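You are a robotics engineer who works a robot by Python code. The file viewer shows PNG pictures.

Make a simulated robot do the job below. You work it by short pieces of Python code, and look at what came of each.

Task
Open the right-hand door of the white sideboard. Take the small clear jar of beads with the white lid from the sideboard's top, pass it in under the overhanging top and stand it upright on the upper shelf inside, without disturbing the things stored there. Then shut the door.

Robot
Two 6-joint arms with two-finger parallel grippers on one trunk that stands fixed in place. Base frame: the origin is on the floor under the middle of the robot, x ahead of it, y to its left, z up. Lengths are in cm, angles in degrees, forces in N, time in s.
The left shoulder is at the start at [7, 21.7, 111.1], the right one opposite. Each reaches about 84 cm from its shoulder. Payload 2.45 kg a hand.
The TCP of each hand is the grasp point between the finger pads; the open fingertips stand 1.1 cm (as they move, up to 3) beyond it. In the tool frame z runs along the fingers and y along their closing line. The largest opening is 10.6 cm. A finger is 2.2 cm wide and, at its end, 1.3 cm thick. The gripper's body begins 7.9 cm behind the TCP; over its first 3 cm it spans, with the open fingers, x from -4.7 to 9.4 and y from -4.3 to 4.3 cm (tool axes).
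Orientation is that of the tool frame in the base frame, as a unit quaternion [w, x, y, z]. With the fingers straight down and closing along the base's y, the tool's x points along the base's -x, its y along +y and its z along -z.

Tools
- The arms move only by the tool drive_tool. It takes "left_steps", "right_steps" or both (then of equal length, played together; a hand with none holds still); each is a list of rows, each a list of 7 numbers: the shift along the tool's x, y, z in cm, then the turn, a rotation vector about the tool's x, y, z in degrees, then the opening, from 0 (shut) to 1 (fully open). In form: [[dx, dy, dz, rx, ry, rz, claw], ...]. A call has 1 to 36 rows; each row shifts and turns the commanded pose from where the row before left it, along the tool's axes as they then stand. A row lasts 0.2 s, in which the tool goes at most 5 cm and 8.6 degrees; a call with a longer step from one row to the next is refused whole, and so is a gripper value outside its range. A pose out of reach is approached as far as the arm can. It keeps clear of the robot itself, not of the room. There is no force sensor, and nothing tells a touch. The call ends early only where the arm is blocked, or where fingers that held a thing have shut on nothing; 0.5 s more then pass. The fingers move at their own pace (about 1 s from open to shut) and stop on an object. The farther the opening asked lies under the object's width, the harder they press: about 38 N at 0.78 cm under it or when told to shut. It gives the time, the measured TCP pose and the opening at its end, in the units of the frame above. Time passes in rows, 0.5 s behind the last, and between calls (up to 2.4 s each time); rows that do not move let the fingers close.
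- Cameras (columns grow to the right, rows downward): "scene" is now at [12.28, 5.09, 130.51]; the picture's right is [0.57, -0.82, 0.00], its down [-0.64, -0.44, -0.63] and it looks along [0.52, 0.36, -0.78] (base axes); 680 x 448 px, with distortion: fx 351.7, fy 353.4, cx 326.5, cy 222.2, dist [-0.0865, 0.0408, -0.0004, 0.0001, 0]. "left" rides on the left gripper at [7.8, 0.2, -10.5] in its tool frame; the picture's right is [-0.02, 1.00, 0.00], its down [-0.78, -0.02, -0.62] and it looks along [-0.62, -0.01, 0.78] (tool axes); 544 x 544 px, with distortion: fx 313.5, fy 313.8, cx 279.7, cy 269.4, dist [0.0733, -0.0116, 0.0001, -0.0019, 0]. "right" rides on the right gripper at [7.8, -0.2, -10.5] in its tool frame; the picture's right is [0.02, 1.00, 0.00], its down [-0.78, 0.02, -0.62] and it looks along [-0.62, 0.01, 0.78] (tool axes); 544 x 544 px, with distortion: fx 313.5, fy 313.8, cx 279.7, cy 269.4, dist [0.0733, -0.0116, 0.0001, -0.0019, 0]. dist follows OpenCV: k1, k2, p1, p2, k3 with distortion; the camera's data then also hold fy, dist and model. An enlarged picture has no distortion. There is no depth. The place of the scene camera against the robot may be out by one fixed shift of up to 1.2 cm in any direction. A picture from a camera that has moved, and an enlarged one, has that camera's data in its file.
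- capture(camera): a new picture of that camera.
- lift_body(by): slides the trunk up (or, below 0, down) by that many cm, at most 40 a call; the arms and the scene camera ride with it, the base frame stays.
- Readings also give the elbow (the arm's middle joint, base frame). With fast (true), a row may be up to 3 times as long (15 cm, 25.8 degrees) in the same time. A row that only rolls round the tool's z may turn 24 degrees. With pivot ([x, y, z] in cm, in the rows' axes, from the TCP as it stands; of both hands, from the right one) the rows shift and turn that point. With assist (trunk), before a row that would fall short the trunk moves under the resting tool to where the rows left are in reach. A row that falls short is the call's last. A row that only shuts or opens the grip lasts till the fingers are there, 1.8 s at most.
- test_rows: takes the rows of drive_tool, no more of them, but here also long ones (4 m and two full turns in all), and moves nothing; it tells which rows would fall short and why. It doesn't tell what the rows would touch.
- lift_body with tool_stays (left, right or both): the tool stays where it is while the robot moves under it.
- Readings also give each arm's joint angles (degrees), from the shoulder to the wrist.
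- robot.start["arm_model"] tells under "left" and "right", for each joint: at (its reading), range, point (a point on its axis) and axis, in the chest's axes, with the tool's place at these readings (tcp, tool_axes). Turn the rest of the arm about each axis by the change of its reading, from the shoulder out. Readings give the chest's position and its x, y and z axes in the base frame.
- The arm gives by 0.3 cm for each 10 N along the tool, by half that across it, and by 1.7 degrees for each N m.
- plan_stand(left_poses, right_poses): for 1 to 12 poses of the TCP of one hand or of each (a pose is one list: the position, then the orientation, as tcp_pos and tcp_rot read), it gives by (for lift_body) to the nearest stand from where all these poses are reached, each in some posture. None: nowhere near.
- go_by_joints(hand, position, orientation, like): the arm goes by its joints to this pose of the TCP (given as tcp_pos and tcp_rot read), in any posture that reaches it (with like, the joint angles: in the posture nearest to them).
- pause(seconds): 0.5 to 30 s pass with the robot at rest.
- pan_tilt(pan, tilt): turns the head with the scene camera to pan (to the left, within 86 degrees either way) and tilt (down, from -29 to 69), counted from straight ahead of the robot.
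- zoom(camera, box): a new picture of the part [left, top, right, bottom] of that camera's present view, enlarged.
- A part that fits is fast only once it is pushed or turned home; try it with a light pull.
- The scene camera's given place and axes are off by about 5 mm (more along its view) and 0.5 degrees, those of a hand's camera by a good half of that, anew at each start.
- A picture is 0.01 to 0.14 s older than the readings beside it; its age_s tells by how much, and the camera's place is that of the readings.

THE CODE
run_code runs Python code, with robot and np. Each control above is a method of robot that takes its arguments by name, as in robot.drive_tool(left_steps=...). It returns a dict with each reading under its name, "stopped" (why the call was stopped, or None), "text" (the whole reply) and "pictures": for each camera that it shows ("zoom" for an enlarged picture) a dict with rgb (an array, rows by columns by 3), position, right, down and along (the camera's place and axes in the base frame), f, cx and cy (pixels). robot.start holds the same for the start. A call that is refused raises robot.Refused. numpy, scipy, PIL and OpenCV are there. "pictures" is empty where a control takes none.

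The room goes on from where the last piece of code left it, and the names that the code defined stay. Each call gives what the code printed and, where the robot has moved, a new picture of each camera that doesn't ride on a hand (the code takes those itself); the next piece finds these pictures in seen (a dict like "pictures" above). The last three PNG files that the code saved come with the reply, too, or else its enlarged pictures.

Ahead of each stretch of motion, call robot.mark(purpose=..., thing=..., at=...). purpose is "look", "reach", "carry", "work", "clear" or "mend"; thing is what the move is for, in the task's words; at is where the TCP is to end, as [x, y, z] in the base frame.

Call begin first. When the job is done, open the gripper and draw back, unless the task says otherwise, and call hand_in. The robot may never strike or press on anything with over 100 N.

Request:
begin()

```text
The code runs in /workdir/runs/start0.
t: 0.0
left_tcp_pos: [35.53, 49.12, 111.32]
left_tcp_rot: [0.0, 0.0, 1.0, 0.0]
left_gripper_width: 10.57
left_joint angles: [27.5, 103.5, 0.0, 98.4, 107.5, -115.3, 9.0]
left_elbow: [6.64, 50.7, 118.64]
right_tcp_pos: [31.29, -15.41, 41.46]
right_tcp_rot: [0.0, 0.001, 1.0, 0.0]
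right_gripper_width: 10.61
right_joint angles: [-10.0, -8.2, 0.0, 70.2, -9.2, -60.4, 3.2]
right_elbow: [4.79, -17.44, 81.84]
trunk travel left (down, up): [-58.3, 35.7]
chest position: [0.21, 0.14, 111.02]
chest axes: [[1.0, 0.0, -0.0015], [0.0, 1.0, -0.0015], [0.0015, 0.0015, 1.0]]
head pan, tilt: [34.6, 50.8]
at 0 s; pictures: scene
```

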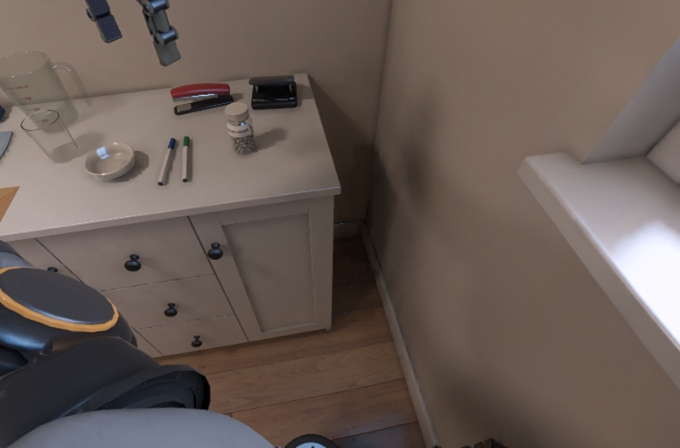

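```python
import json
for k,v in robot.start.items():
    if k not in('pictures','text'): print(k, v)
for c in ['scene','left','right']:
    r=robot.capture(camera=c)
    p=r['pictures'][c]
    print(c,{k:v for k,v in p.items() if k!='rgb'})
    from PIL import Image
    Image.fromarray(p['rgb']).save(c+'.png')
```

```text
stopped None
t 0.0
left_tcp_pos [35.53, 49.12, 111.32]
left_tcp_rot [0.0, 0.0, 1.0, 0.0]
left_gripper_width 10.57
left_joint angles [27.5, 103.5, 0.0, 98.4, 107.5, -115.3, 9.0]
left_elbow [6.64, 50.7, 118.64]
right_tcp_pos [31.29, -15.41, 41.46]
right_tcp_rot [0.0, 0.001, 1.0, 0.0]
right_gripper_width 10.61
right_joint angles [-10.0, -8.2, 0.0, 70.2, -9.2, -60.4, 3.2]
right_elbow [4.79, -17.44, 81.84]
trunk travel left (down, up) [-58.3, 35.7]
chest position [0.21, 0.14, 111.02]
chest axes [[1.0, 0.0, -0.0015], [0.0, 1.0, -0.0015], [0.0015, 0.0015, 1.0]]
head pan, tilt [34.6, 50.8]
arm_model {'left': {'at': [27.52, 103.5, 0.0, 98.41, 107.46, -115.27, 9.0], 'range': [[-66.0, 170.0], [-23.0, 147.0], [0.0, 0.0], [2.0, 144.0], [-164.0, 164.0], [-115.0, 55.0], [-172.0, 172.0]], 'point': [[6.83, 14.6, 0.08], [6.83, 21.5, 0.09], [5.87, 30.18, 1.95], [6.23, 50.42, 7.66], [15.51, 51.8, 12.88], [35.07, 48.66, 22.27], [35.08, 48.68, 16.77]], 'axis': [[0.0, -1.0, -0.0015], [0.8861, -0.0007, 0.4634], [0.0, 0.0, 0.0], [0.4506, 0.2347, -0.8613], [-0.8924, 0.1428, -0.428], [-0.1567, -0.9876, -0.0029], [-0.0017, -0.0027, 1.0]], 'slides': [False, False, False, False, False, False, False], 'tcp': [35.11, 48.72, 0.57], 'tool_axes': [[-1.0, 0.0002, -0.0017], [0.0002, 1.0, 0.0027], [0.0017, 0.0027, -1.0]]}, 'right': {'at': [-10.03, -8.17, 0.0, 70.23, -9.23, -60.39, 3.17], 'range': [[-66.0, 170.0], [-23.0, 147.0], [0.0, 0.0], [2.0, 144.0], [-164.0, 164.0], [-115.0, 55.0], [-172.0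, 172.0]], 'point': [[6.83, -14.94, 0.03], [6.83, -21.84, 0.02], [5.31, -20.56, -8.68], [4.66, -17.56, -29.5], [12.16, -16.66, -37.12], [31.21, -15.59, -47.91], [31.23, -15.58, -53.41]], 'axis': [[0.0, -1.0, -0.0015], [-0.985, -0.0003, 0.1727], [0.0, 0.0, 0.0], [-0.0245, -0.9896, -0.1415], [0.8691, 0.0488, -0.4923], [0.0551, -0.9985, -0.0019], [0.002, 0.002, -1.0]], 'slides': [False, False, False, False, False, False, False], 'tcp': [31.26, -15.55, -69.61], 'tool_axes': [[-1.0, 0.0002, -0.002], [0.0002, 1.0, 0.002], [0.002, 0.002, -1.0]]}}
scene {'position': array([ 12.28,   5.09, 130.51]), 'right': array([ 5.685e-01, -8.227e-01,  4.000e-04]), 'down': array([-0.6384, -0.4415, -0.6305]), 'along': array([ 0.5188,  0.3582, -0.7762]), 'f': 351.7, 'cx': 326.5, 'cy': 222.2, 'fy': 353.4, 'dist': array([-0.0865,  0.0408, -0.0004,  0.0001,  0.    ]), 'model': 'radial', 'age_s': 0.036}
left {'position': array([ 27.74,  49.23, 121.92]), 'right': array([ 0.0205,  0.9998, -0.0011]), 'down': array([ 0.7841, -0.0153,  0.6204]), 'along': array([ 0.6203, -0.0136, -0.7843]), 'f': 313.5, 'cx': 279.7, 'cy': 269.4, 'fy': 313.8, 'dist': array([ 0.0733, -0.0116,  0.0001, -0.0019,  0.    ]), 'model': 'radial', 'age_s': 0.038}
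right {'position': array([ 23.64, -15.7 ,  52.02]), 'right': array([-0.0213,  0.9998, -0.0017]), 'down': array([0.7846, 0.0177, 0.6197]), 'along': array([ 0.6196,  0.0118, -0.7848]), 'f': 313.5, 'cx': 279.7, 'cy': 269.4, 'fy': 313.8, 'dist': array([ 0.0733, -0.0116,  0.0001, -0.0019,  0.    ]), 'model': 'radial', 'age_s': 0.037}
at 0 s; pictures: scene.png, left.png, right.png
```

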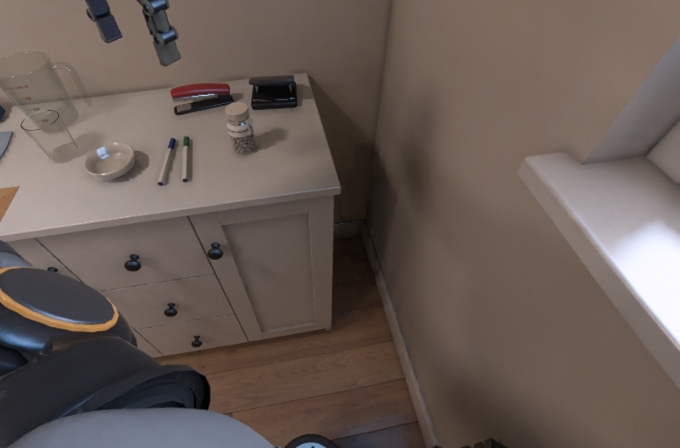

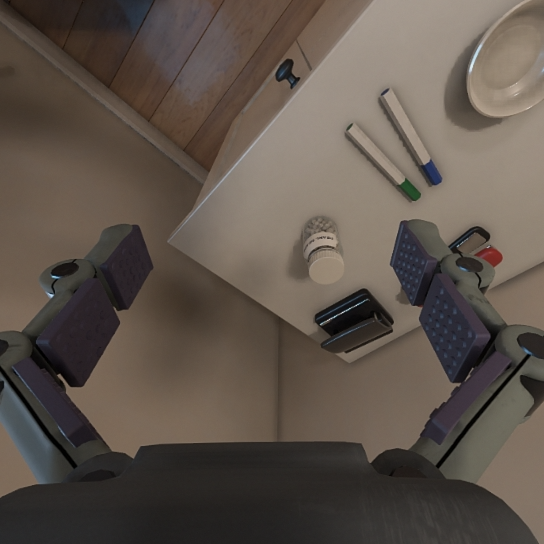

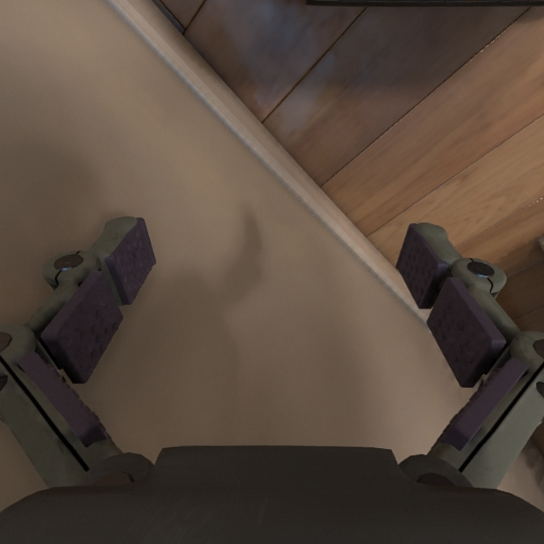

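```python
import cv2
from PIL import Image
from scipy.spatial.transform import Rotation as Rot
np.set_printoptions(precision=2,suppress=True)
def ray(p,u,v):
    K=np.array([[p['f'],0,p['cx']],[0,p.get('fy',p['f']),p['cy']],[0,0,1]])
    d=p.get('dist',None)
    if d is None: d=np.zeros(5)
    xy=cv2.undistortPointsIter(np.array([[[u,v]]],float),K,np.array(d,float),None,None,(3,100,1e-9))[0,0]
    r=p['right']*xy[0]+p['down']*xy[1]+p['along']
    return np.array(p['position'],float),r/np.linalg.norm(r)
def proj(p,X):
    X=np.atleast_2d(X)-p['position']
    c=np.stack([X@p['right'],X@p['down'],X@p['along']],1)
    K=np.array([[p['f'],0,p['cx']],[0,p.get('fy',p['f']),p['cy']],[0,0,1]])
    d=p.get('dist',None)
    if d is None: d=np.zeros(5)
    return cv2.projectPoints(c,np.zeros(3),np.zeros(3),K,np.array(d,float))[0][:,0]
def tri(*rays):
    A=np.zeros((3,3));b=np.zeros(3)
    for o,d in rays:
        M=np.eye(3)-np.outer(d,d);A+=M;b+=M@o
    X=np.linalg.solve(A,b)
    return X,[round(float(np.linalg.norm(np.cross(X-o,d))),2) for o,d in rays]
def atz(r,z):
    o,d=r;return o+d*(z-o[2])/d[2]
def cap(c,name=None):
    p=robot.capture(camera=c)['pictures'][c]
    if name: Image.fromarray(p['rgb']).save(name+'.png')
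    return p
def zoom(c,box,name=None):
    p=robot.zoom(camera=c,box=box)['pictures']['zoom']
    if name: Image.fromarray(p['rgb']).save(name+'.png')
    return p
S0=cap('scene');L0=cap('left');R0=cap('right')
z1=zoom('scene',[160,60,360,280],'z1')
z2=zoom('left',[150,30,430,380],'z2')
z3=zoom('scene',[160,180,400,400],'z3')
for z in (z1,z2,z3): print(z['rgb'].shape,{k:v for k,v in z.items() if k!='rgb'})
```

```text
(449, 680, 3) {'position': array([ 12.28,   5.09, 130.51]), 'right': array([ 0.57, -0.82,  0.  ]), 'down': array([-0.64, -0.44, -0.63]), 'along': array([ 0.52,  0.36, -0.78]), 'f': 701.0, 'cx': 477.2, 'cy': 331.8, 'age_s': 0.036}
(544, 544, 3) {'position': array([ 27.74,  49.23, 121.92]), 'right': array([ 0.02,  1.  , -0.  ]), 'down': array([ 0.78, -0.02,  0.62]), 'along': array([ 0.62, -0.01, -0.78]), 'f': 501.0, 'cx': 255.5, 'cy': 368.9, 'age_s': 0.038}
(449, 680, 3) {'position': array([ 12.28,   5.09, 130.51]), 'right': array([ 0.57, -0.82,  0.  ]), 'down': array([-0.64, -0.44, -0.63]), 'along': array([ 0.52,  0.36, -0.78]), 'f': 698.8, 'cx': 436.4, 'cy': 84.9, 'age_s': 0.036}
at 0 s; pictures: z1.png, z2.png, z3.png
```

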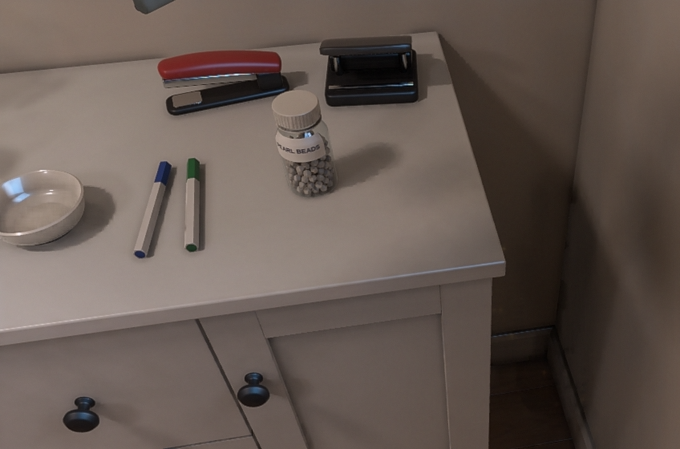

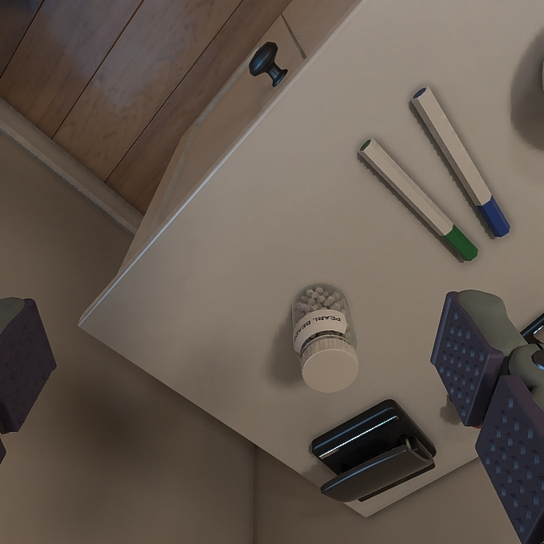

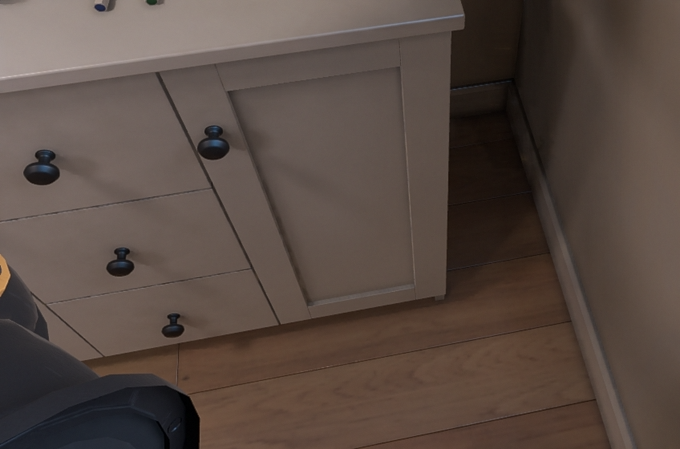

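```python
pts={'corner_front':((505,262),(79,324)),'corner_back':((437,32),(367,517)),'lid':((295,103),(330,370)),'knob':((253,395),(263,58)),'knobbase':((254,378),(279,77)),
'greenend':((191,247),(365,145)),'blueend':((140,254),(419,93)),'greencap':((193,160),(472,255))}
P={}
for k,(a,b) in pts.items():
    P[k],e=tri(ray(z1,*a),ray(z2,*b));print(k,P[k],e)
zt=P['corner_front'][2]
for uv in [(505,262),(250,295),(0,331)]: print('front edge',atz(ray(z1,*uv),zt))
for uv in [(79,324),(220,162),(362,0)]: print('front edge L',atz(ray(z2,*uv),zt))
for uv in [(507,113),(560,290),(612,448)]: print('skirt',atz(ray(z3,*uv),0))
for uv in [(152,0),(262,122),(370,240)]: print('skirtR',atz(ray(R0,*uv),0))
```

```text
corner_front [54.78 31.11 80.26] [0.09, 0.09]
corner_back [86.47 63.22 80.86] [0.12, 0.12]
lid [52.3  54.54 91.12] [0.02, 0.02]
knob [33.94 49.8  66.4 ] [0.17, 0.17]
knobbase [35.56 51.31 66.51] [0.14, 0.14]
greenend [37.95 57.33 81.56] [0.22, 0.22]
blueend [34.51 60.86 81.4 ] [0.26, 0.26]
greencap [47.03 67.39 82.09] [0.1, 0.1]
front edge [54.89 31.12 80.26]
front edge [37.16 48.9  80.26]
front edge [20.86 64.6  80.26]
front edge L [54.68 31.14 80.26]
front edge L [39.55 46.1  80.26]
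front edge L [29.33 56.28 80.26]
skirt [101.93  46.99   0.  ]
skirt [70.93 16.37  0.  ]
skirt [51.29 -4.13  0.  ]
skirtR [ 23.16 -31.35   0.  ]
skirtR [ 36.16 -18.2    0.  ]
skirtR [56.98  2.61 -0.  ]
at 0 s; pictures: none, as the robot has not moved
```

```python
yaw=np.radians(45.3)
N=np.array([np.cos(yaw),np.sin(yaw),0]);Lf=np.array([-np.sin(yaw),np.cos(yaw),0]);U=np.array([0,0,1.])
RM=np.stack([N,Lf,U],1)
room=lambda X: np.array(X)@RM
base=lambda A: RM@np.array(A,float)
def ata(r,a):
    o,d=r;return o+d*(a-o@N)/(d@N)
def atb(r,b):
    o,d=r;return o+d*(b-o@Lf)/(d@Lf)
for k in P: print(k,room(P[k]))
k1=zoom('scene',[170,205,270,275],'k1')
k2=zoom('left',[245,25,335,115],'k2')
j1=zoom('scene',[190,92,290,162],'j1')
j2=zoom('left',[278,205,368,295])
im=Image.new('RGB',(680+544,544));im.paste(Image.fromarray(j1['rgb']),(0,0));im.paste(Image.fromarray(j2['rgb']),(680,0));im.save('j1.png')
```

```text
corner_front [ 60.64 -17.06  80.26]
corner_back [105.76 -17.    80.86]
lid [75.56  1.19 91.12]
knob [59.27 10.9  66.4 ]
knobbase [61.48 10.82 66.51]
greenend [67.45 13.35 81.56]
blueend [67.53 18.27 81.4 ]
greencap [80.98 13.98 82.09]
at 0 s; pictures: k1.png, k2.png, j1.png
```

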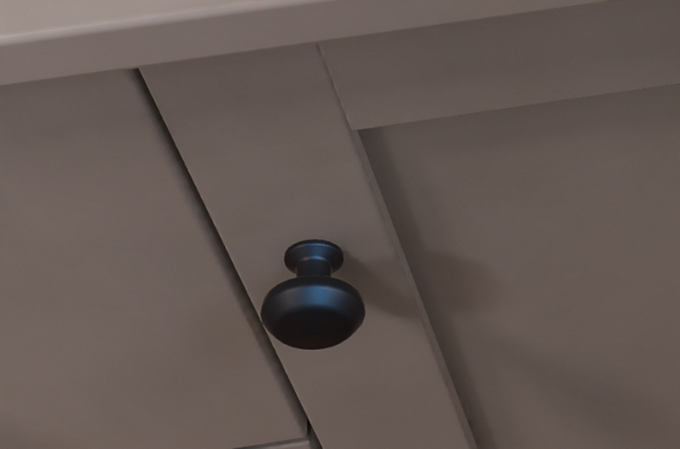

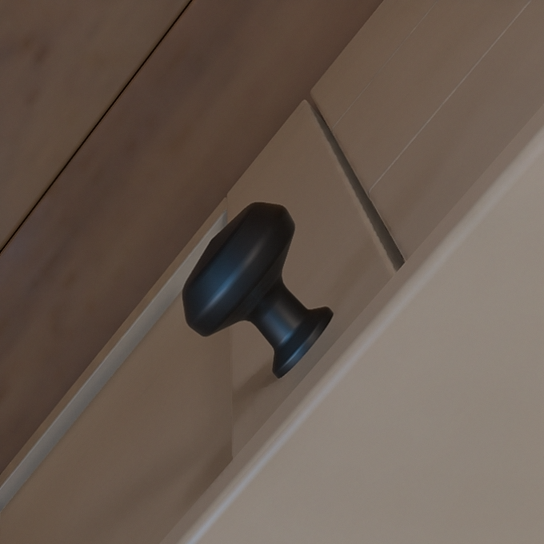

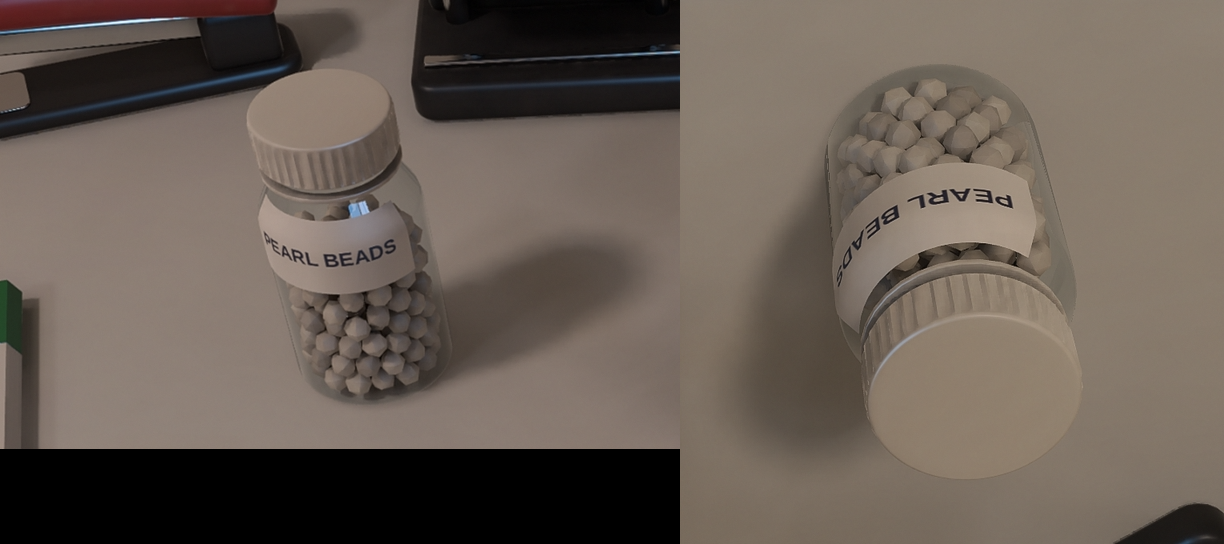

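```python
X,e=tri(ray(k1,313,313),ray(k2,238,268));print('knob head',room(X),e); KH=X
X,e=tri(ray(k1,314,257),ray(k2,304,343));print('knob base',room(X),e); KB=X
print('knob dia',104/k1['f']*((KH-k1['position'])@k1['along']))
X,e=tri(ray(j1,320,109),ray(j2,974-680,396));print('lid',room(X),e); LID=X
print('lid dia',146/j1['f']*((LID-j1['position'])@j1['along']),213/j2['f']*((LID-j2['position'])@j2['along']))
ad=room(KB)[0]
for nm,uv in dict(tl=(158,73),tr=(451,33),bl=(280,324),br=(445,295)).items(): print(nm,room(ata(ray(z3,*uv),ad)))
print('top underside',room(ata(ray(z3,465,29),60.64)),room(ata(ray(z3,464,15),60.64)))
print('jar bottom front', room(atz(ray(j1,365,403),80.5)), room(atz(ray(j2,930-680,65),80.5)))
# sill
for uv in [(518,172),(527,157),(680,392)]:
    print('sill',[room(atz(ray(S0,*uv),z)) for z in (85,90,95)])
print('wall/sill',room(atb(ray(S0,582,163),-40)),room(atb(ray(S0,566,152),-40)))
AM=robot.start['arm_model']
def fk(hand,q,chest=None,pts=False):
    m=AM[hand];R=np.eye(3);t=np.zeros(3);PP=[]
    for i in range(7):
        ax=np.array(m['axis'][i]);p=np.array(m['point'][i])
        PP.append(R@p+t)
        if np.linalg.norm(ax)<.1: continue
        Ri=Rot.from_rotvec(ax/np.linalg.norm(ax)*np.radians(q[i]-m['at'][i])).as_matrix()
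        t=t+R@(p-Ri@p);R=R@Ri
    c=np.array(chest if chest is not None else [0.21,0.14,111.02])
    T=R@np.array(m['tcp'])+t+c;RR=R@np.array(m['tool_axes']).T
    if pts: return T,RR,np.array(PP)+c
    return T,RR
from scipy.optimize import least_squares
def ik(hand,pos,R,q0,cz=111.02):
    idx=[0,1,3,4,5,6];rg=np.array(AM[hand]['range'])[idx]
    def f(x):
        q=np.zeros(7);q[idx]=x
        T,RR=fk(hand,q,[0.21,0.14,cz])
        return np.r_[T-pos,Rot.from_matrix(RR@R.T).as_rotvec()*30]
    x0=np.clip(np.array(q0,float)[idx],rg[:,0]+.01,rg[:,1]-.01)
    s=least_squares(f,x0,bounds=(rg[:,0],rg[:,1]))
    q=np.zeros(7);q[idx]=s.x
    return q,np.linalg.norm(s.fun)
print(fk('left',robot.start['left_joint angles'],pts=True))
```

```text
knob head [59.33 10.87 66.21] [0.19, 0.19]
knob base [61.65 10.85 66.32] [0.18, 0.18]
knob dia 3.6033783183458685
lid [75.62  1.16 91.11] [0.03, 0.03]
lid dia 4.622965808890919 4.41018084914636
tl [61.65 13.9  76.95]
tr [ 61.65 -16.02  76.92]
bl [61.65 13.65  7.97]
br [ 61.65 -16.08   7.52]
top underside [ 60.64 -17.26  78.33] [ 60.64 -17.09  80.4 ]
jar bottom front [74.08  1.76 80.5 ] [74.32  2.49 80.5 ]
sill [array([ 53.98, -50.76,  85.  ]), array([ 49.39, -45.75,  90.  ]), array([ 44.81, -40.74,  95.  ])]
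sill [array([ 57.71, -55.02,  85.  ]), array([ 52.71, -49.54,  90.  ]), array([ 47.72, -44.06,  95.  ])]
sill [array([ 14.01, -49.99,  85.  ]), array([ 13.82, -45.06,  90.  ]), array([ 13.63, -40.13,  95.  ])]
wall/sill [ 36.44 -40.   104.21] [ 39.08 -40.   103.67]
(array([ 35.31,  48.85, 111.58]), array([[-1.,  0.,  0.],
       [ 0.,  1.,  0.],
       [-0.,  0., -1.]]), array([[  7.04,  14.74, 111.1 ],
       [  7.04,  21.64, 111.11],
       [  6.08,  30.32, 112.97],
       [  6.44,  50.56, 118.68],
       [ 15.72,  51.94, 123.9 ],
       [ 35.29,  48.81, 133.28],
       [ 35.29,  48.82, 127.78]]))
at 0 s; pictures: none, as the robot has not moved
```

```python
img=cv2.resize(S0['rgb'],None,fx=2,fy=2)
H=np.array([62.6,-15.6])
for z,c in [(7,(255,0,0)),(30,(0,255,0)),(77,(0,128,255))]:
    A=np.array([base([H[0]-30*np.sin(t),H[1]+30*np.cos(t),z]) for t in np.radians(np.arange(0,101,5))])
    for u in proj(S0,A): cv2.circle(img,tuple((u*2).astype(int)),3,c,-1)
Image.fromarray(img).save('sweep.png')
def Rk(psi):  # knob grip: horizontal, closing vertical, camera on left
    p=np.radians(psi);z=base([np.cos(p),np.sin(p),0]);y=U;x=np.cross(y,z);return np.stack([x,y,z],1)
def Rj(psi,pit,up=True):
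    p=np.radians(psi);t=np.radians(pit)
    z=base([np.cos(p)*np.cos(t),np.sin(p)*np.cos(t),-np.sin(t)]);y=base([np.sin(p),-np.cos(p),0])
    if not up:y=-y
    return np.stack([np.cross(y,z),y,z],1)
K0=np.array([59.35,10.87]);KZ=66.25
def knob(th,H=H):
    t=np.radians(th);M=np.array([[np.cos(t),-np.sin(t)],[np.sin(t),np.cos(t)]]);return np.r_[H+M@(K0-H),KZ]
qr=robot.start['right_joint angles'];ql=robot.start['left_joint angles']
rng=np.random.default_rng(0)
def allik(hand,pos,R,cz):
    out=[];rg=np.array(AM[hand]['range'])
    for i in range(25):
        q,e=ik(hand,pos,R,rng.uniform(rg[:,0],rg[:,1]),cz)
        if e<.05 and not any(np.abs(q-o).max()<2 for o in out): out.append(q)
    return out
for cz in (93,88):
  for th,psi in [(0,15),(30,25),(60,35),(85,42)]:
    R=Rk(psi);T=base(knob(th))-1.5*R[:,2]
    for q in allik('right',T,R,cz):
        PP=fk('right',q,[.21,.14,cz],True)[2]
        print(cz,th,q,'elbow',room(PP[3]),'wrist',room(PP[5]))
for cz in (91,):
  for nm,A,pit in [('jar',[74,1.2,86.5],15),('front',[52,1.2,88],15),('frontlow',[52,1.2,60],15),('shelf',[70,1.2,58],15),('shelf',[70,1.2,48],15)]:
    for up in (True,False):
      for q in allik('left',base(A),Rj(-10,pit,up),cz):
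        PP=fk('left',q,[.21,.14,cz],True)[2]
        print(cz,nm,up,q,'elbow',room(PP[3]),'wrist',room(PP[5]))
```

```text
91 frontlow True [-50.96  29.6    0.   137.12 -58.38 -56.01 -91.3 ] elbow [18.   33.52 72.5 ] wrist [31.36  4.84 65.61]
91 frontlow False [-50.98  29.64   0.   137.11 -58.39 -56.03  88.74] elbow [18.01 33.53 72.51] wrist [31.36  4.84 65.61]
91 shelf True [-27.68  52.01   0.   110.33 -36.   -49.9  -83.9 ] elbow [32.9  30.9  73.53] wrist [49.36  4.84 63.61]
91 shelf True [-27.68  51.97   0.   110.34 143.97  49.9   96.07] elbow [32.88 30.9  73.51] wrist [49.36  4.84 63.62]
91 shelf False [-27.69  52.03   0.   110.32 -36.01 -49.9   96.13] elbow [32.9  30.9  73.53] wrist [49.36  4.84 63.61]
91 shelf False [-27.7   51.99   0.   110.34 143.96  49.9  -83.9 ] elbow [32.89 30.9  73.52] wrist [49.36  4.84 63.62]
91 shelf True [-19.33  31.49   0.    91.03 121.28  34.44 100.73] elbow [27.49 25.14 66.18] wrist [49.36  4.83 53.62]
91 shelf True [-19.33  31.52   0.    91.03 -58.69 -34.44 -79.27] elbow [27.5  25.14 66.19] wrist [49.36  4.84 53.61]
91 shelf False [-19.34  31.52   0.    91.02 -58.71 -34.43 100.76] elbow [27.5  25.15 66.19] wrist [49.36  4.84 53.61]
91 shelf False [-19.34  31.49   0.    91.02 121.26  34.43 -79.25] elbow [27.49 25.14 66.19] wrist [49.36  4.84 53.62]
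at 0 s; pictures: sweep.png
```

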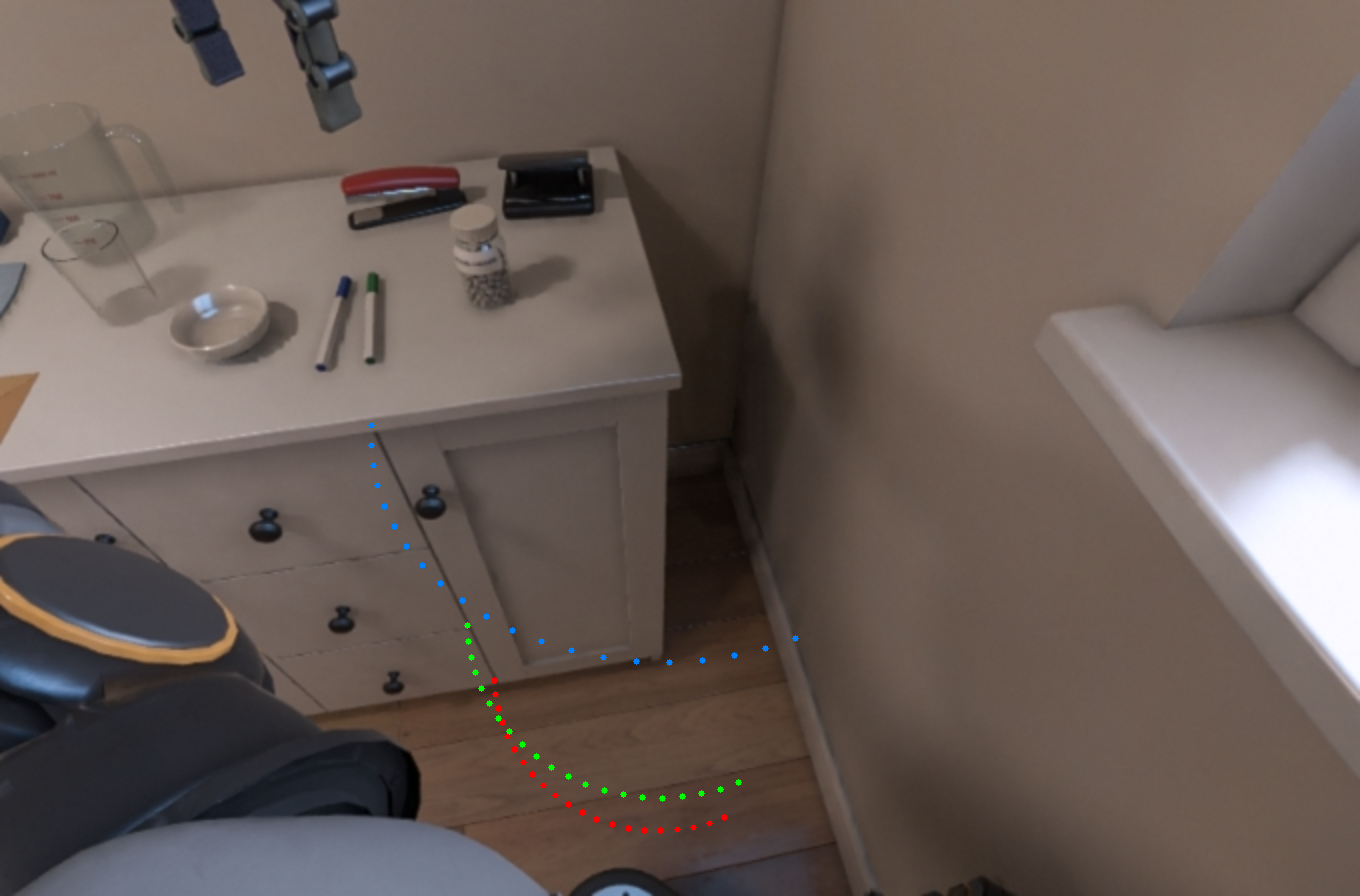

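```python
def marg(hand,q):
    rg=np.array(AM[hand]['range']);m=np.minimum(q-rg[:,0],rg[:,1]-q);m[2]=99;return m.min()
for cz in (111,118,125):
  for pit in (45,55,62):
    q=np.array([0,50,0,100,60,-60,0.]);print('cz',cz,'pit',pit)
    for th in (0,30,60,75,85,90):
        R=Rj(th,pit,False);T=base(knob(th))-1.5*R[:,2]
        q,e=ik('left',T,R,q,cz)
        PP=fk('left',q,[.21,.14,cz],True)[2]
        print('  ',th,q.round(0),round(e,2),'el',room(PP[3]).round(0),'wr',room(PP[5]).round(0))
for cz in (100,111,120):
  for psi in (-25,-10,0):
    for up in (True,):
      for q in allik('left',base([74,1.2,86.5]),Rj(psi,15,up),cz):
        PP=fk('left',q,[.21,.14,cz],True)[2]
        print(cz,psi,up,q.round(0),'elbow',room(PP[3]),'wrist',room(PP[5]))
```

```text
cz 111 pit 45
   0 [-62.  90.   0. 120.  -7. -60. 132.] 0.09 el [ 42.  30. 109.] wr [43. 11. 83.]
   30 [-35.  -2.   0. 126. -45. -80.  78.] 0.0 el [ 9. 20. 85.] wr [32. -3. 83.]
   60 [ -10.  -23.    0.  102.  -65. -102.   97.] 4.34 el [11.  3. 84.] wr [ 35. -18.  82.]
   75 [   6.  -23.    0.   82.  -60. -115.  117.] 4.5 el [16. -2. 84.] wr [ 37. -27.  81.]
   85 [  16.  -23.    0.   66.  -52. -115.  134.] 4.93 el [20. -5. 86.] wr [ 37. -32.  79.]
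   90 [  29.  -23.    0.   45.  -44. -115.  148.] 4.94 el [23. -9. 89.] wr [ 37. -37.  79.]
cz 111 pit 55
   0 [-56.  90.   0. 117.  10. -53. 120.] 1.73 el [ 43.  30. 109.] wr [46.  9. 84.]
   30 [-34.  13.   0. 130. -24. -90.  82.] 0.0 el [15. 25. 85.] wr [35. -1. 85.]
   60 [ -14.  -23.    0.  112.  -56. -101.   92.] 3.06 el [10.  5. 84.] wr [ 35. -16.  85.]
   75 [   2.  -23.    0.   94.  -53. -114.  112.] 4.06 el [15. -1. 84.] wr [ 37. -24.  84.]
   85 [  11.  -23.    0.   80.  -48. -115.  128.] 3.97 el [18. -4. 85.] wr [ 38. -29.  83.]
   90 [  16.  -23.    0.   72.  -44. -115.  137.] 3.94 el [20. -5. 86.] wr [ 38. -32.  83.]
cz 111 pit 62
   0 [-51.  90.   0. 115.  24. -50. 109.] 2.43 el [ 43.  30. 109.] wr [49.  9. 85.]
   30 [-34.  27.   0. 131.  -6. -94.  90.] 0.0 el [21. 28. 87.] wr [37.  0. 87.]
   60 [ -16.  -23.    0.  117.  -49. -102.   90.] 1.82 el [ 9.  5. 84.] wr [ 35. -14.  86.]
   75 [  -2.  -23.    0.  101.  -47. -113.  110.] 3.44 el [14.  0. 84.] wr [ 37. -21.  86.]
   85 [   7.  -23.    0.   89.  -44. -115.  125.] 3.36 el [17. -3. 84.] wr [ 38. -27.  85.]
   90 [  12.  -23.    0.   82.  -41. -115.  134.] 3.19 el [18. -4. 85.] wr [ 39. -29.  85.]
cz 118 pit 45
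   0 [-41.  44.   0. 106. -16. -48.  90.] 0.0 el [ 27.  33. 100.] wr [43. 11. 83.]
   30 [-33.  -1.   0. 112. -47. -72.  87.] 0.0 el [10. 19. 91.] wr [32. -3. 83.]
   60 [-11. -23.   0.  91. -65. -94. 108.] 1.7 el [10.  4. 91.] wr [ 32. -19.  82.]
   75 [   6.  -23.    0.   70.  -58. -108.  127.] 1.85 el [16. -2. 91.] wr [ 34. -28.  82.]
   85 [  19.  -23.    0.   54.  -49. -113.  142.] 0.49 el [20. -6. 93.] wr [ 35. -33.  82.]
   90 [  26.  -22.    0.   44.  -42. -113.  151.] 0.0 el [23. -8. 95.] wr [ 36. -35.  83.]
cz 118 pit 55
   0 [-40.  54.   0. 107.   4. -50.  85.] 0.0 el [ 31.  34. 103.] wr [46. 11. 85.]
   30 [-33.   8.   0. 117. -28. -79.  85.] 0.0 el [14. 23. 92.] wr [35. -1. 85.]
   60 [-16. -23.   0. 101. -56. -92. 102.] 0.74 el [ 9.  5. 91.] wr [ 32. -16.  85.]
   75 [   0.  -23.    0.   83.  -52. -104.  121.] 1.74 el [14. -0. 91.] wr [ 35. -24.  85.]
   85 [  11.  -23.    0.   70.  -46. -109.  136.] 1.0 el [18. -4. 92.] wr [ 36. -30.  85.]
   90 [  17.  -23.    0.   63.  -42. -110.  144.] 0.24 el [20. -6. 93.] wr [ 36. -32.  85.]
cz 118 pit 62
   0 [-39.  59.   0. 106.  18. -50.  80.] 0.0 el [ 33.  33. 104.] wr [48. 11. 87.]
   30 [-32.  17.   0. 118. -14. -82.  86.] 0.0 el [17. 25. 92.] wr [37.  0. 87.]
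   60 [-18. -22.   0. 107. -48. -92.  99.] 0.0 el [ 8.  6. 91.] wr [ 33. -15.  87.]
   75 [  -4.  -23.    0.   91.  -47. -102.  118.] 1.3 el [13.  1. 91.] wr [ 35. -22.  86.]
   85 [   6.  -23.    0.   79.  -42. -107.  133.] 1.03 el [16. -2. 91.] wr [ 36. -27.  86.]
   90 [  11.  -23.    0.   73.  -40. -108.  140.] 0.51 el [18. -4. 92.] wr [ 37. -30.  87.]
cz 125 pit 45
   0 [-31.  30.   0.  90. -25. -38.  84.] 0.0 el [ 23.  28. 102.] wr [43. 11. 83.]
   30 [-28.  -1.   0.  96. -50. -64.  96.] 0.0 el [12. 18. 97.] wr [32. -3. 83.]
   60 [ -8. -20.   0.  76. -63. -88. 119.] 0.0 el [12.  4. 97.] wr [ 30. -19.  83.]
   75 [ 10. -21.   0.  53. -54. -99. 138.] 0.0 el [18. -3. 98.] wr [ 32. -28.  83.]
   85 [ 33. -19.   0.  19. -39. -97. 158.] 0.0 el [ 26.  -9. 103.] wr [ 35. -33.  83.]
   90 [ 40. -19.   0.  11. -33. -95. 163.] 1.54 el [ 28. -11. 105.] wr [ 36. -34.  84.]
cz 125 pit 55
   0 [-30.  36.   0.  92.  -3. -42.  71.] 0.0 el [ 26.  29. 103.] wr [46. 11. 85.]
   30 [-29.   6.   0. 101. -32. -68.  89.] 0.0 el [14. 21. 98.] wr [35. -1. 85.]
   60 [-13. -19.   0.  86. -52. -86. 113.] 0.0 el [11.  6. 97.] wr [ 31. -17.  85.]
   75 [  2. -21.   0.  69. -49. -95. 131.] 0.0 el [16. -0. 97.] wr [ 33. -25.  85.]
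   85 [ 15. -20.   0.  52. -41. -99. 145.] 0.0 el [20. -4. 99.] wr [ 35. -30.  85.]
   90 [ 24. -19.   0.  40. -35. -98. 154.] 0.0 el [ 23.  -7. 101.] wr [ 36. -32.  85.]
cz 125 pit 62
   0 [-29.  40.   0.  91.  11. -46.  63.] 0.0 el [ 28.  30. 104.] wr [48. 11. 87.]
   30 [-29.  11.   0. 104. -19. -71.  87.] 0.0 el [16. 22. 98.] wr [37.  0. 87.]
   60 [-15. -16.   0.  92. -43. -85. 109.] 0.0 el [11.  8. 97.] wr [ 33. -15.  87.]
   75 [ -2. -20.   0.  78. -44. -93. 127.] 0.0 el [14.  2. 97.] wr [ 33. -22.  87.]
   85 [  9. -20.   0.  64. -39. -96. 141.] 0.0 el [18. -2. 98.] wr [ 35. -27.  87.]
   90 [ 15. -20.   0.  56. -35. -97. 148.] 0.0 el [20. -4. 99.] wr [ 36. -30.  87.]
111 0 True [-49. 120.   0. 114.   3. -74. -36.] elbow [ 47.89  19.03 118.65] wrist [53.04  1.2  92.12]
111 0 True [-17.  60.   0. 114. -19. -66. -92.] elbow [37.68 29.42 96.11] wrist [53.04  1.2  92.11]
120 -25 True [-30.  64.   0. 100. -45. -30. -65.] elbow [ 36.56  31.87 107.36] wrist [55.   10.06 92.11]
120 -25 True [-30.  64.   0. 100. 135.  30. 115.] elbow [ 36.55  31.87 107.35] wrist [55.   10.05 92.12]
120 -10 True [-20.  49.   0. 102. -34. -43. -88.] elbow [ 33.63  28.95 100.95] wrist [53.36  4.84 92.11]
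120 -10 True [-20.  49.   0. 102. 146.  43.  92.] elbow [ 33.62  28.94 100.94] wrist [53.36  4.84 92.12]
120 0 True [-14.  40.   0. 101. -36. -53. -95.] elbow [32.12 25.39 97.18] wrist [53.04  1.2  92.11]
120 0 True [-14.  40.   0. 101. 144.  53.  85.] elbow [32.11 25.38 97.17] wrist [53.04  1.2  92.12]
at 0 s; pictures: none, as the robot has not moved
```

```python
def q2R(q): return Rot.from_quat([q[1],q[2],q[3],q[0]]).as_matrix()
def R2q(R):
    x,y,z,w=Rot.from_matrix(R).as_quat();return [float(w),float(x),float(y),float(z)]
T0=np.array(robot.start['left_tcp_pos']);RR0=q2R(robot.start['left_tcp_rot'])
def tool_at_y(p,T,R,uv,y):
    o,d=ray(p,*uv);o=R.T@(o-T);d=R.T@d;return o+d*(y-o[1])/d[1]
for uv in [(401,221),(390,262),(411,304),(429,258),(438,274),(420,318),(449,382),(484,335)]: print(uv,tool_at_y(L0,T0,RR0,uv,5.29))
for uv in [(138,225),(153,266),(127,311),(107,263),(92,278),(119,321),(81,386),(45,340)]: print(uv,tool_at_y(L0,T0,RR0,uv,-5.29))
poses=[]
for th in (0,20,40,60,70,80,88):
    R=Rj(th,55,False);T=base(knob(th))-1.5*R[:,2];poses.append([*map(float,T),*R2q(R)])
print(robot.plan_stand(left_poses=poses)['text'])
zoom('scene',[60,0,220,100],'f1');zoom('left',[360,200,544,500],'f2')
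```

```text
(401, 221) [0.71 5.29 1.65]
(390, 262) [-1.6   5.29  1.72]
(411, 304) [-1.48  5.29 -1.29]
(429, 258) [ 0.97  5.29 -1.45]
(438, 274) [ 0.92  5.29 -2.29]
(420, 318) [-1.32  5.29 -2.21]
(449, 382) [-1.44  5.29 -4.81]
(484, 335) [ 1.14  5.29 -5.08]
(138, 225) [ 1.84 -5.29 -0.28]
(153, 266) [-0.12 -5.29 -0.24]
(127, 311) [-0.01 -5.29 -2.9 ]
(107, 263) [ 1.98 -5.29 -2.8 ]
(92, 278) [ 2.1  -5.29 -3.66]
(119, 321) [ 0.1  -5.29 -3.46]
(81, 386) [ 0.17 -5.29 -5.79]
(45, 340) [ 2.1  -5.29 -5.83]
by: None
at 0 s; pictures: scene, f1.png, f2.png
```

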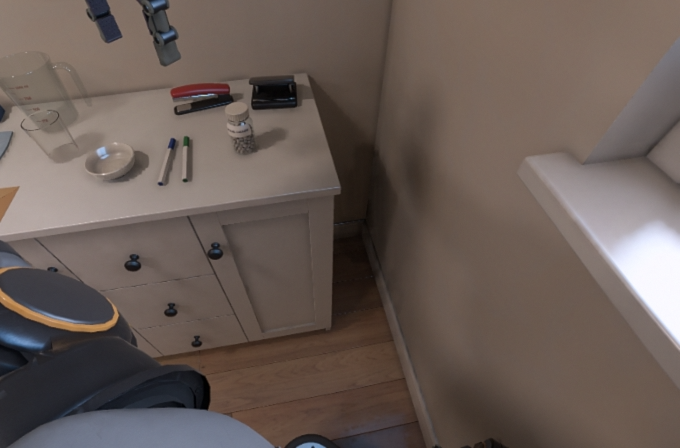

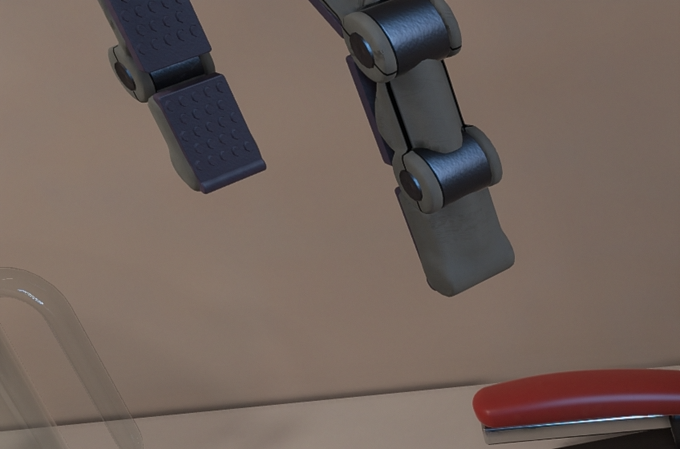

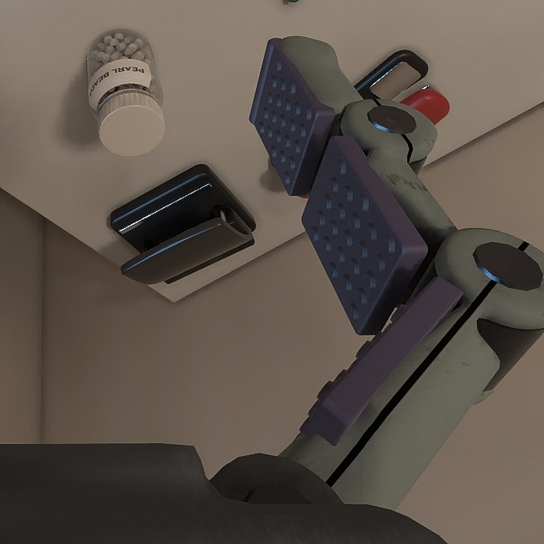

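```python
def pose(T,R): return [*map(float,T),*R2q(R)]
def kp(th,psi,pit):
    R=Rj(psi,pit,False);return base(knob(th))-1.8*R[:,2],R
import time
t0=time.time()
for pit in (45,55,65):
  for th in (0,30,60,75,88):
    out=[]
    for lag in (0,15,30,50):
        r=robot.plan_stand(left_poses=[pose(*kp(th,th-lag,pit))]);out.append(r.get('by'))
    print(pit,th,out)
print(time.time()-t0)
```

```text
45 0 [10.0, 10.0, 10.0, 10.0]
45 30 [0.0, 0.0, 0.0, 0.0]
45 60 [None, None, None, None]
45 75 [None, None, None, None]
45 88 [None, None, None, None]
55 0 [10.0, 10.0, 10.0, 10.0]
55 30 [0.0, 0.0, 0.0, 10.0]
55 60 [None, None, None, None]
55 75 [None, None, None, None]
55 88 [None, None, None, None]
65 0 [10.0, 10.0, 10.0, 10.0]
65 30 [0.0, 0.0, 0.0, 10.0]
65 60 [None, 30.0, 30.0, 30.0]
65 75 [None, None, None, None]
65 88 [None, None, None, None]
8.198117733001709
at 0 s; pictures: scene
```

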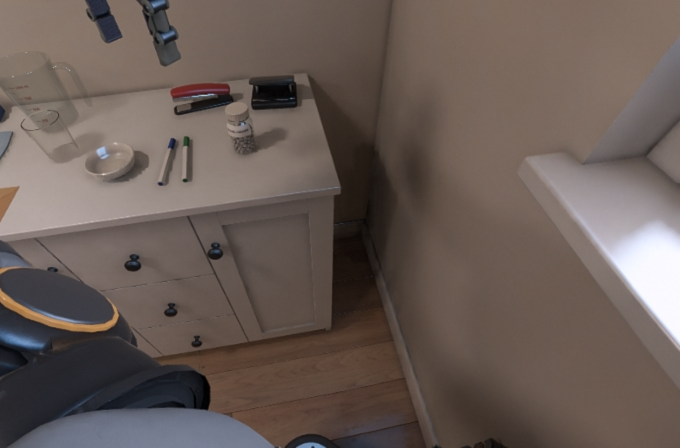

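```python
def rows_from(T,R,plist,claw):
    rows=[]
    for i,(T2,R2) in enumerate(plist):
        c=claw[i] if hasattr(claw,'__len__') else claw
        rows.append([*map(float,R.T@(T2-T)),*map(float,np.degrees(Rot.from_matrix(R.T@R2).as_rotvec())),float(c)]);T,R=T2,R2
    return rows
pl=[(base([45,5,85]),Rj(10,65,False))]+[kp(th,th,55) for th in (20,30,35,40,45,50,55,60)]
r=robot.test_rows(left_steps=rows_from(T0,RR0,pl,.5));print(r['text'])
for th in (30,35,40,45,50,55,60): print(th,ik('left',*kp(th,th,55),[-30,0,0,120,-30,-80,90]))
for cz in (141,):
  for lag in (0,15,30,50): print(lag,ik('left',*kp(60,60-lag,65),[-30,0,0,120,-30,-80,90],cz))
for cz in (131,):
  for lag in (0,15,30,50): print(lag,ik('left',*kp(60,60-lag,65),[-30,0,0,120,-30,-80,90],cz))
```

```text
left hand would fall short: row 1, 2, 3, 4, 5, 6, 7, 8, 9 (row 1: joint 5 at its end (1 is at the shoulder); short by 30.3 cm and 60.0 degrees; no clear posture reaches the last pose from here; it does with the tool turned by [-29.0, -8.0, 0.0] degrees about the base axes; with assist the robot looks for a place from which the rows are in reach)
30 (array([-34.31,  12.35,   0.  , 130.25, -24.4 , -90.51,  81.47]), np.float64(2.414295600783076e-11))
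35 (array([-31.93,  -0.85,   0.  , 129.26, -35.  , -90.27,  77.39]), np.float64(1.0467717390440169e-13))
40 (array([-29.76, -12.25,   0.  , 127.51, -44.72, -88.97,  75.95]), np.float64(7.714587232881501e-14))
45 (array([-27.55, -21.5 ,   0.  , 125.04, -53.15, -87.8 ,  77.07]), np.float64(7.467225708085314e-10))
50 (array([-23.44, -23.  ,   0.  , 121.43, -55.11, -91.77,  81.31]), np.float64(1.1509906209201217))
55 (array([-18.57, -23.  ,   0.  , 117.02, -55.62, -96.9 ,  86.38]), np.float64(2.336863547859571))
60 (array([ -13.46,  -23.  ,    0.  ,  111.97,  -55.82, -101.91,   91.96]), np.float64(3.24139616275467))
0 (array([  3.93,  -8.12,   0.  ,  41.74, -37.74, -59.78, 129.9 ]), np.float64(5.236772620093417e-14))
15 (array([ -1.76,  -8.86,   0.  ,  48.17, -42.66, -55.1 , 117.86]), np.float64(7.339170618107011e-14))
30 (array([ -7.  ,  -8.88,   0.  ,  53.67, -45.62, -49.01, 105.22]), np.float64(1.5637811891106114e-10))
50 (array([-12.97,  -7.64,   0.  ,  59.53, -45.33, -39.6 ,  86.6 ]), np.float64(6.745542439894155e-13))
0 (array([-11.6 , -11.86,   0.  ,  79.98, -36.75, -77.8 , 114.61]), np.float64(1.464438761364834e-11))
15 (array([-16.32, -13.13,   0.  ,  83.79, -40.13, -70.65, 101.39]), np.float64(2.4550865023492307e-12))
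30 (array([-20.98, -13.37,   0.  ,  87.45, -40.9 , -62.99,  87.75]), np.float64(4.297211461698623e-13))
50 (array([-26.52, -11.72,   0.  ,  91.73, -37.06, -53.11,  68.23]), np.float64(4.784506267722002e-14))
at 0 s; pictures: scene
```

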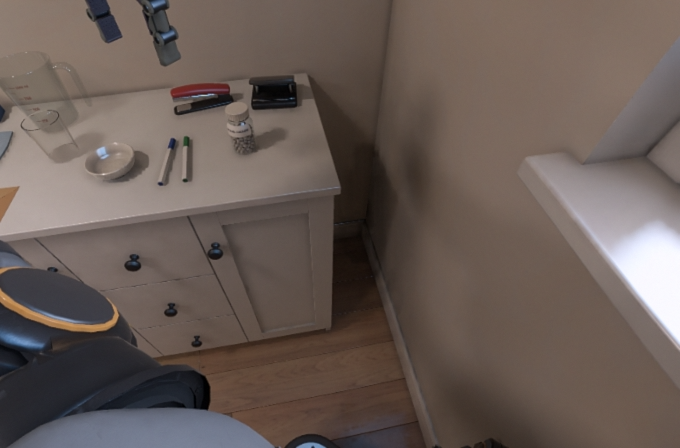

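```python
def kp(th,psi,pit,d=1.7):
    R=Rj(psi,pit,True);return base(knob(th))-d*R[:,2],R
for cz in (119,123):
 for pit in (25,33):
  q=np.array([-30,25,0,90,-45,-38,-80.]);print(cz,pit)
  for th,d in [(0,9),(0,1.7),(10,1.7),(20,1.7),(25,1.7),(30,1.7),(35,1.7)]:
    q,e=ik('left',*kp(th,th*0.8,pit,d),q,cz);print('  ',th,d,q.round(0),round(e,2),robot.plan_stand(left_poses=[pose(*kp(th,th*.8,pit,d))]).get('by'))
q1,e=ik('left',T0,RR0,ql,123);print(q1,e)
q2,e=ik('left',*kp(0,0,30,12),[-30,25,0,90,-45,-38,-80.],123);print(q2,e)
for qa in (q1,np.array(ql)):
  for s in np.linspace(0,1,11):
    T,R,PP=fk('left',qa+(q2-qa)*s,[.21,.14,123],True);print(round(s,1),room(T).round(0),'cam',room(T+R@[9.4,0,-9]).round(0),'wr',room(PP[5]).round(0),'el',room(PP[3]).round(0))
```

```text
119 25
   0 9 [-48.  22.   0. 108. -67. -47. -70.] 0.0 0.0
   0 1.7 [-37.  26.   0.  94. -63. -42. -68.] 0.0 0.0
   10 1.7 [-37.  15.   0.  98. -67. -49. -72.] 0.0 0.0
   20 1.7 [-36.   3.   0.  99. -74. -55. -74.] 0.0 0.0
   25 1.7 [-35.  -3.   0.  99. -79. -58. -74.] 0.0 0.0
   30 1.7 [-33.  -9.   0.  97. -83. -61. -73.] 0.0 10.0
   35 1.7 [-31. -14.   0.  95. -87. -64. -72.] 0.0 20.0
119 33
   0 9 [-50.  31.   0. 115. -47. -51. -79.] 0.0 0.0
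   0 1.7 [-38.  31.   0. 100. -44. -43. -80.] 0.0 0.0
   10 1.7 [-39.  20.   0. 104. -50. -51. -82.] 0.0 0.0
   20 1.7 [-37.   7.   0. 105. -58. -56. -84.] 0.0 0.0
   25 1.7 [-36.  -0.   0. 105. -63. -58. -84.] 0.0 0.0
   30 1.7 [-35.  -7.   0. 104. -69. -60. -83.] 0.0 10.0
   35 1.7 [-33. -13.   0. 103. -74. -63. -82.] 0.0 20.0
123 25
   0 9 [-43.  17.   0.  98. -75. -42. -64.] 0.0 0.0
   0 1.7 [-31.  21.   0.  84. -74. -38. -61.] 0.0 0.0
   10 1.7 [-32.  12.   0.  87. -75. -46. -65.] 0.0 0.0
   20 1.7 [-31.   2.   0.  88. -79. -53. -66.] 0.0 0.0
   25 1.7 [-30.  -3.   0.  88. -82. -57. -66.] 0.0 0.0
   30 1.7 [-29.  -7.   0.  87. -85. -61. -66.] 0.0 10.0
   35 1.7 [-27. -12.   0.  84. -87. -65. -65.] 0.0 20.0
123 33
   0 9 [-46.  24.   0. 106. -53. -44. -78.] 0.0 0.0
   0 1.7 [-33.  26.   0.  90. -52. -37. -76.] 0.0 0.0
   10 1.7 [-34.  16.   0.  94. -56. -46. -78.] 0.0 0.0
   20 1.7 [-33.   5.   0.  95. -63. -53. -78.] 0.0 0.0
   25 1.7 [-32.  -0.   0.  95. -67. -56. -77.] 0.0 0.0
   30 1.7 [-31.  -6.   0.  94. -71. -59. -76.] 0.0 10.0
   35 1.7 [-29. -11.   0.  93. -75. -62. -75.] 0.0 20.0
[  17.95   90.      0.    100.03   93.8  -112.19   10.71] 4.212464769293586
[-49.31  19.22   0.   108.24 -63.23 -44.4  -73.79] 2.8094398578173133e-12
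0.0 [ 62.   7. 112.] cam [ 56.  13. 122.] wr [ 63.   5. 134.] el [ 43.  29. 124.]
0.1 [ 65.   6. 105.] cam [ 59.  13. 115.] wr [ 64.   4. 127.] el [ 44.  28. 120.]
0.2 [68.  6. 99.] cam [ 61.  13. 108.] wr [ 63.   3. 120.] el [ 43.  28. 116.]
0.3 [69.  7. 92.] cam [ 63.  14. 102.] wr [ 62.   2. 113.] el [ 42.  28. 112.]
0.4 [69.  7. 87.] cam [63. 15. 96.] wr [ 59.   3. 106.] el [ 39.  28. 109.]
0.5 [68.  8. 83.] cam [63. 15. 92.] wr [ 56.   3. 100.] el [ 36.  29. 106.]
0.6 [66.  9. 79.] cam [61. 16. 89.] wr [51.  4. 95.] el [ 33.  29. 103.]
0.7 [62. 10. 76.] cam [59. 15. 88.] wr [47.  6. 90.] el [ 28.  30. 102.]
0.8 [59. 11. 74.] cam [55. 14. 86.] wr [41.  7. 87.] el [ 23.  30. 101.]
0.9 [54. 11. 73.] cam [51. 13. 86.] wr [36.  9. 85.] el [ 19.  31. 101.]
1.0 [49. 11. 72.] cam [46. 11. 85.] wr [30. 11. 83.] el [ 14.  31. 103.]
0.0 [ 60.   9. 124.] cam [ 53.  16. 133.] wr [ 60.   9. 145.] el [ 40.  31. 131.]
0.1 [ 65.   8. 116.] cam [ 58.  15. 125.] wr [ 62.   6. 137.] el [ 43.  30. 127.]
0.2 [ 69.   7. 108.] cam [ 62.  14. 117.] wr [ 64.   4. 129.] el [ 44.  29. 122.]
0.3 [ 71.   7. 101.] cam [ 65.  14. 109.] wr [ 64.   3. 121.] el [ 43.  28. 117.]
0.4 [72.  7. 94.] cam [ 66.  15. 103.] wr [ 62.   3. 112.] el [ 42.  28. 113.]
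0.5 [71.  8. 88.] cam [66. 15. 97.] wr [ 59.   3. 105.] el [ 39.  28. 109.]
0.6 [69.  9. 82.] cam [64. 15. 93.] wr [54.  4. 98.] el [ 35.  29. 105.]
0.7 [65.  9. 78.] cam [61. 15. 90.] wr [49.  5. 92.] el [ 30.  30. 103.]
0.8 [61. 10. 75.] cam [57. 14. 87.] wr [43.  7. 88.] el [ 25.  30. 102.]
0.9 [55. 11. 73.] cam [52. 13. 86.] wr [37.  9. 85.] el [ 19.  31. 101.]
1.0 [49. 11. 72.] cam [46. 11. 85.] wr [30. 11. 83.] el [ 14.  31. 103.]
at 0 s; pictures: scene
```

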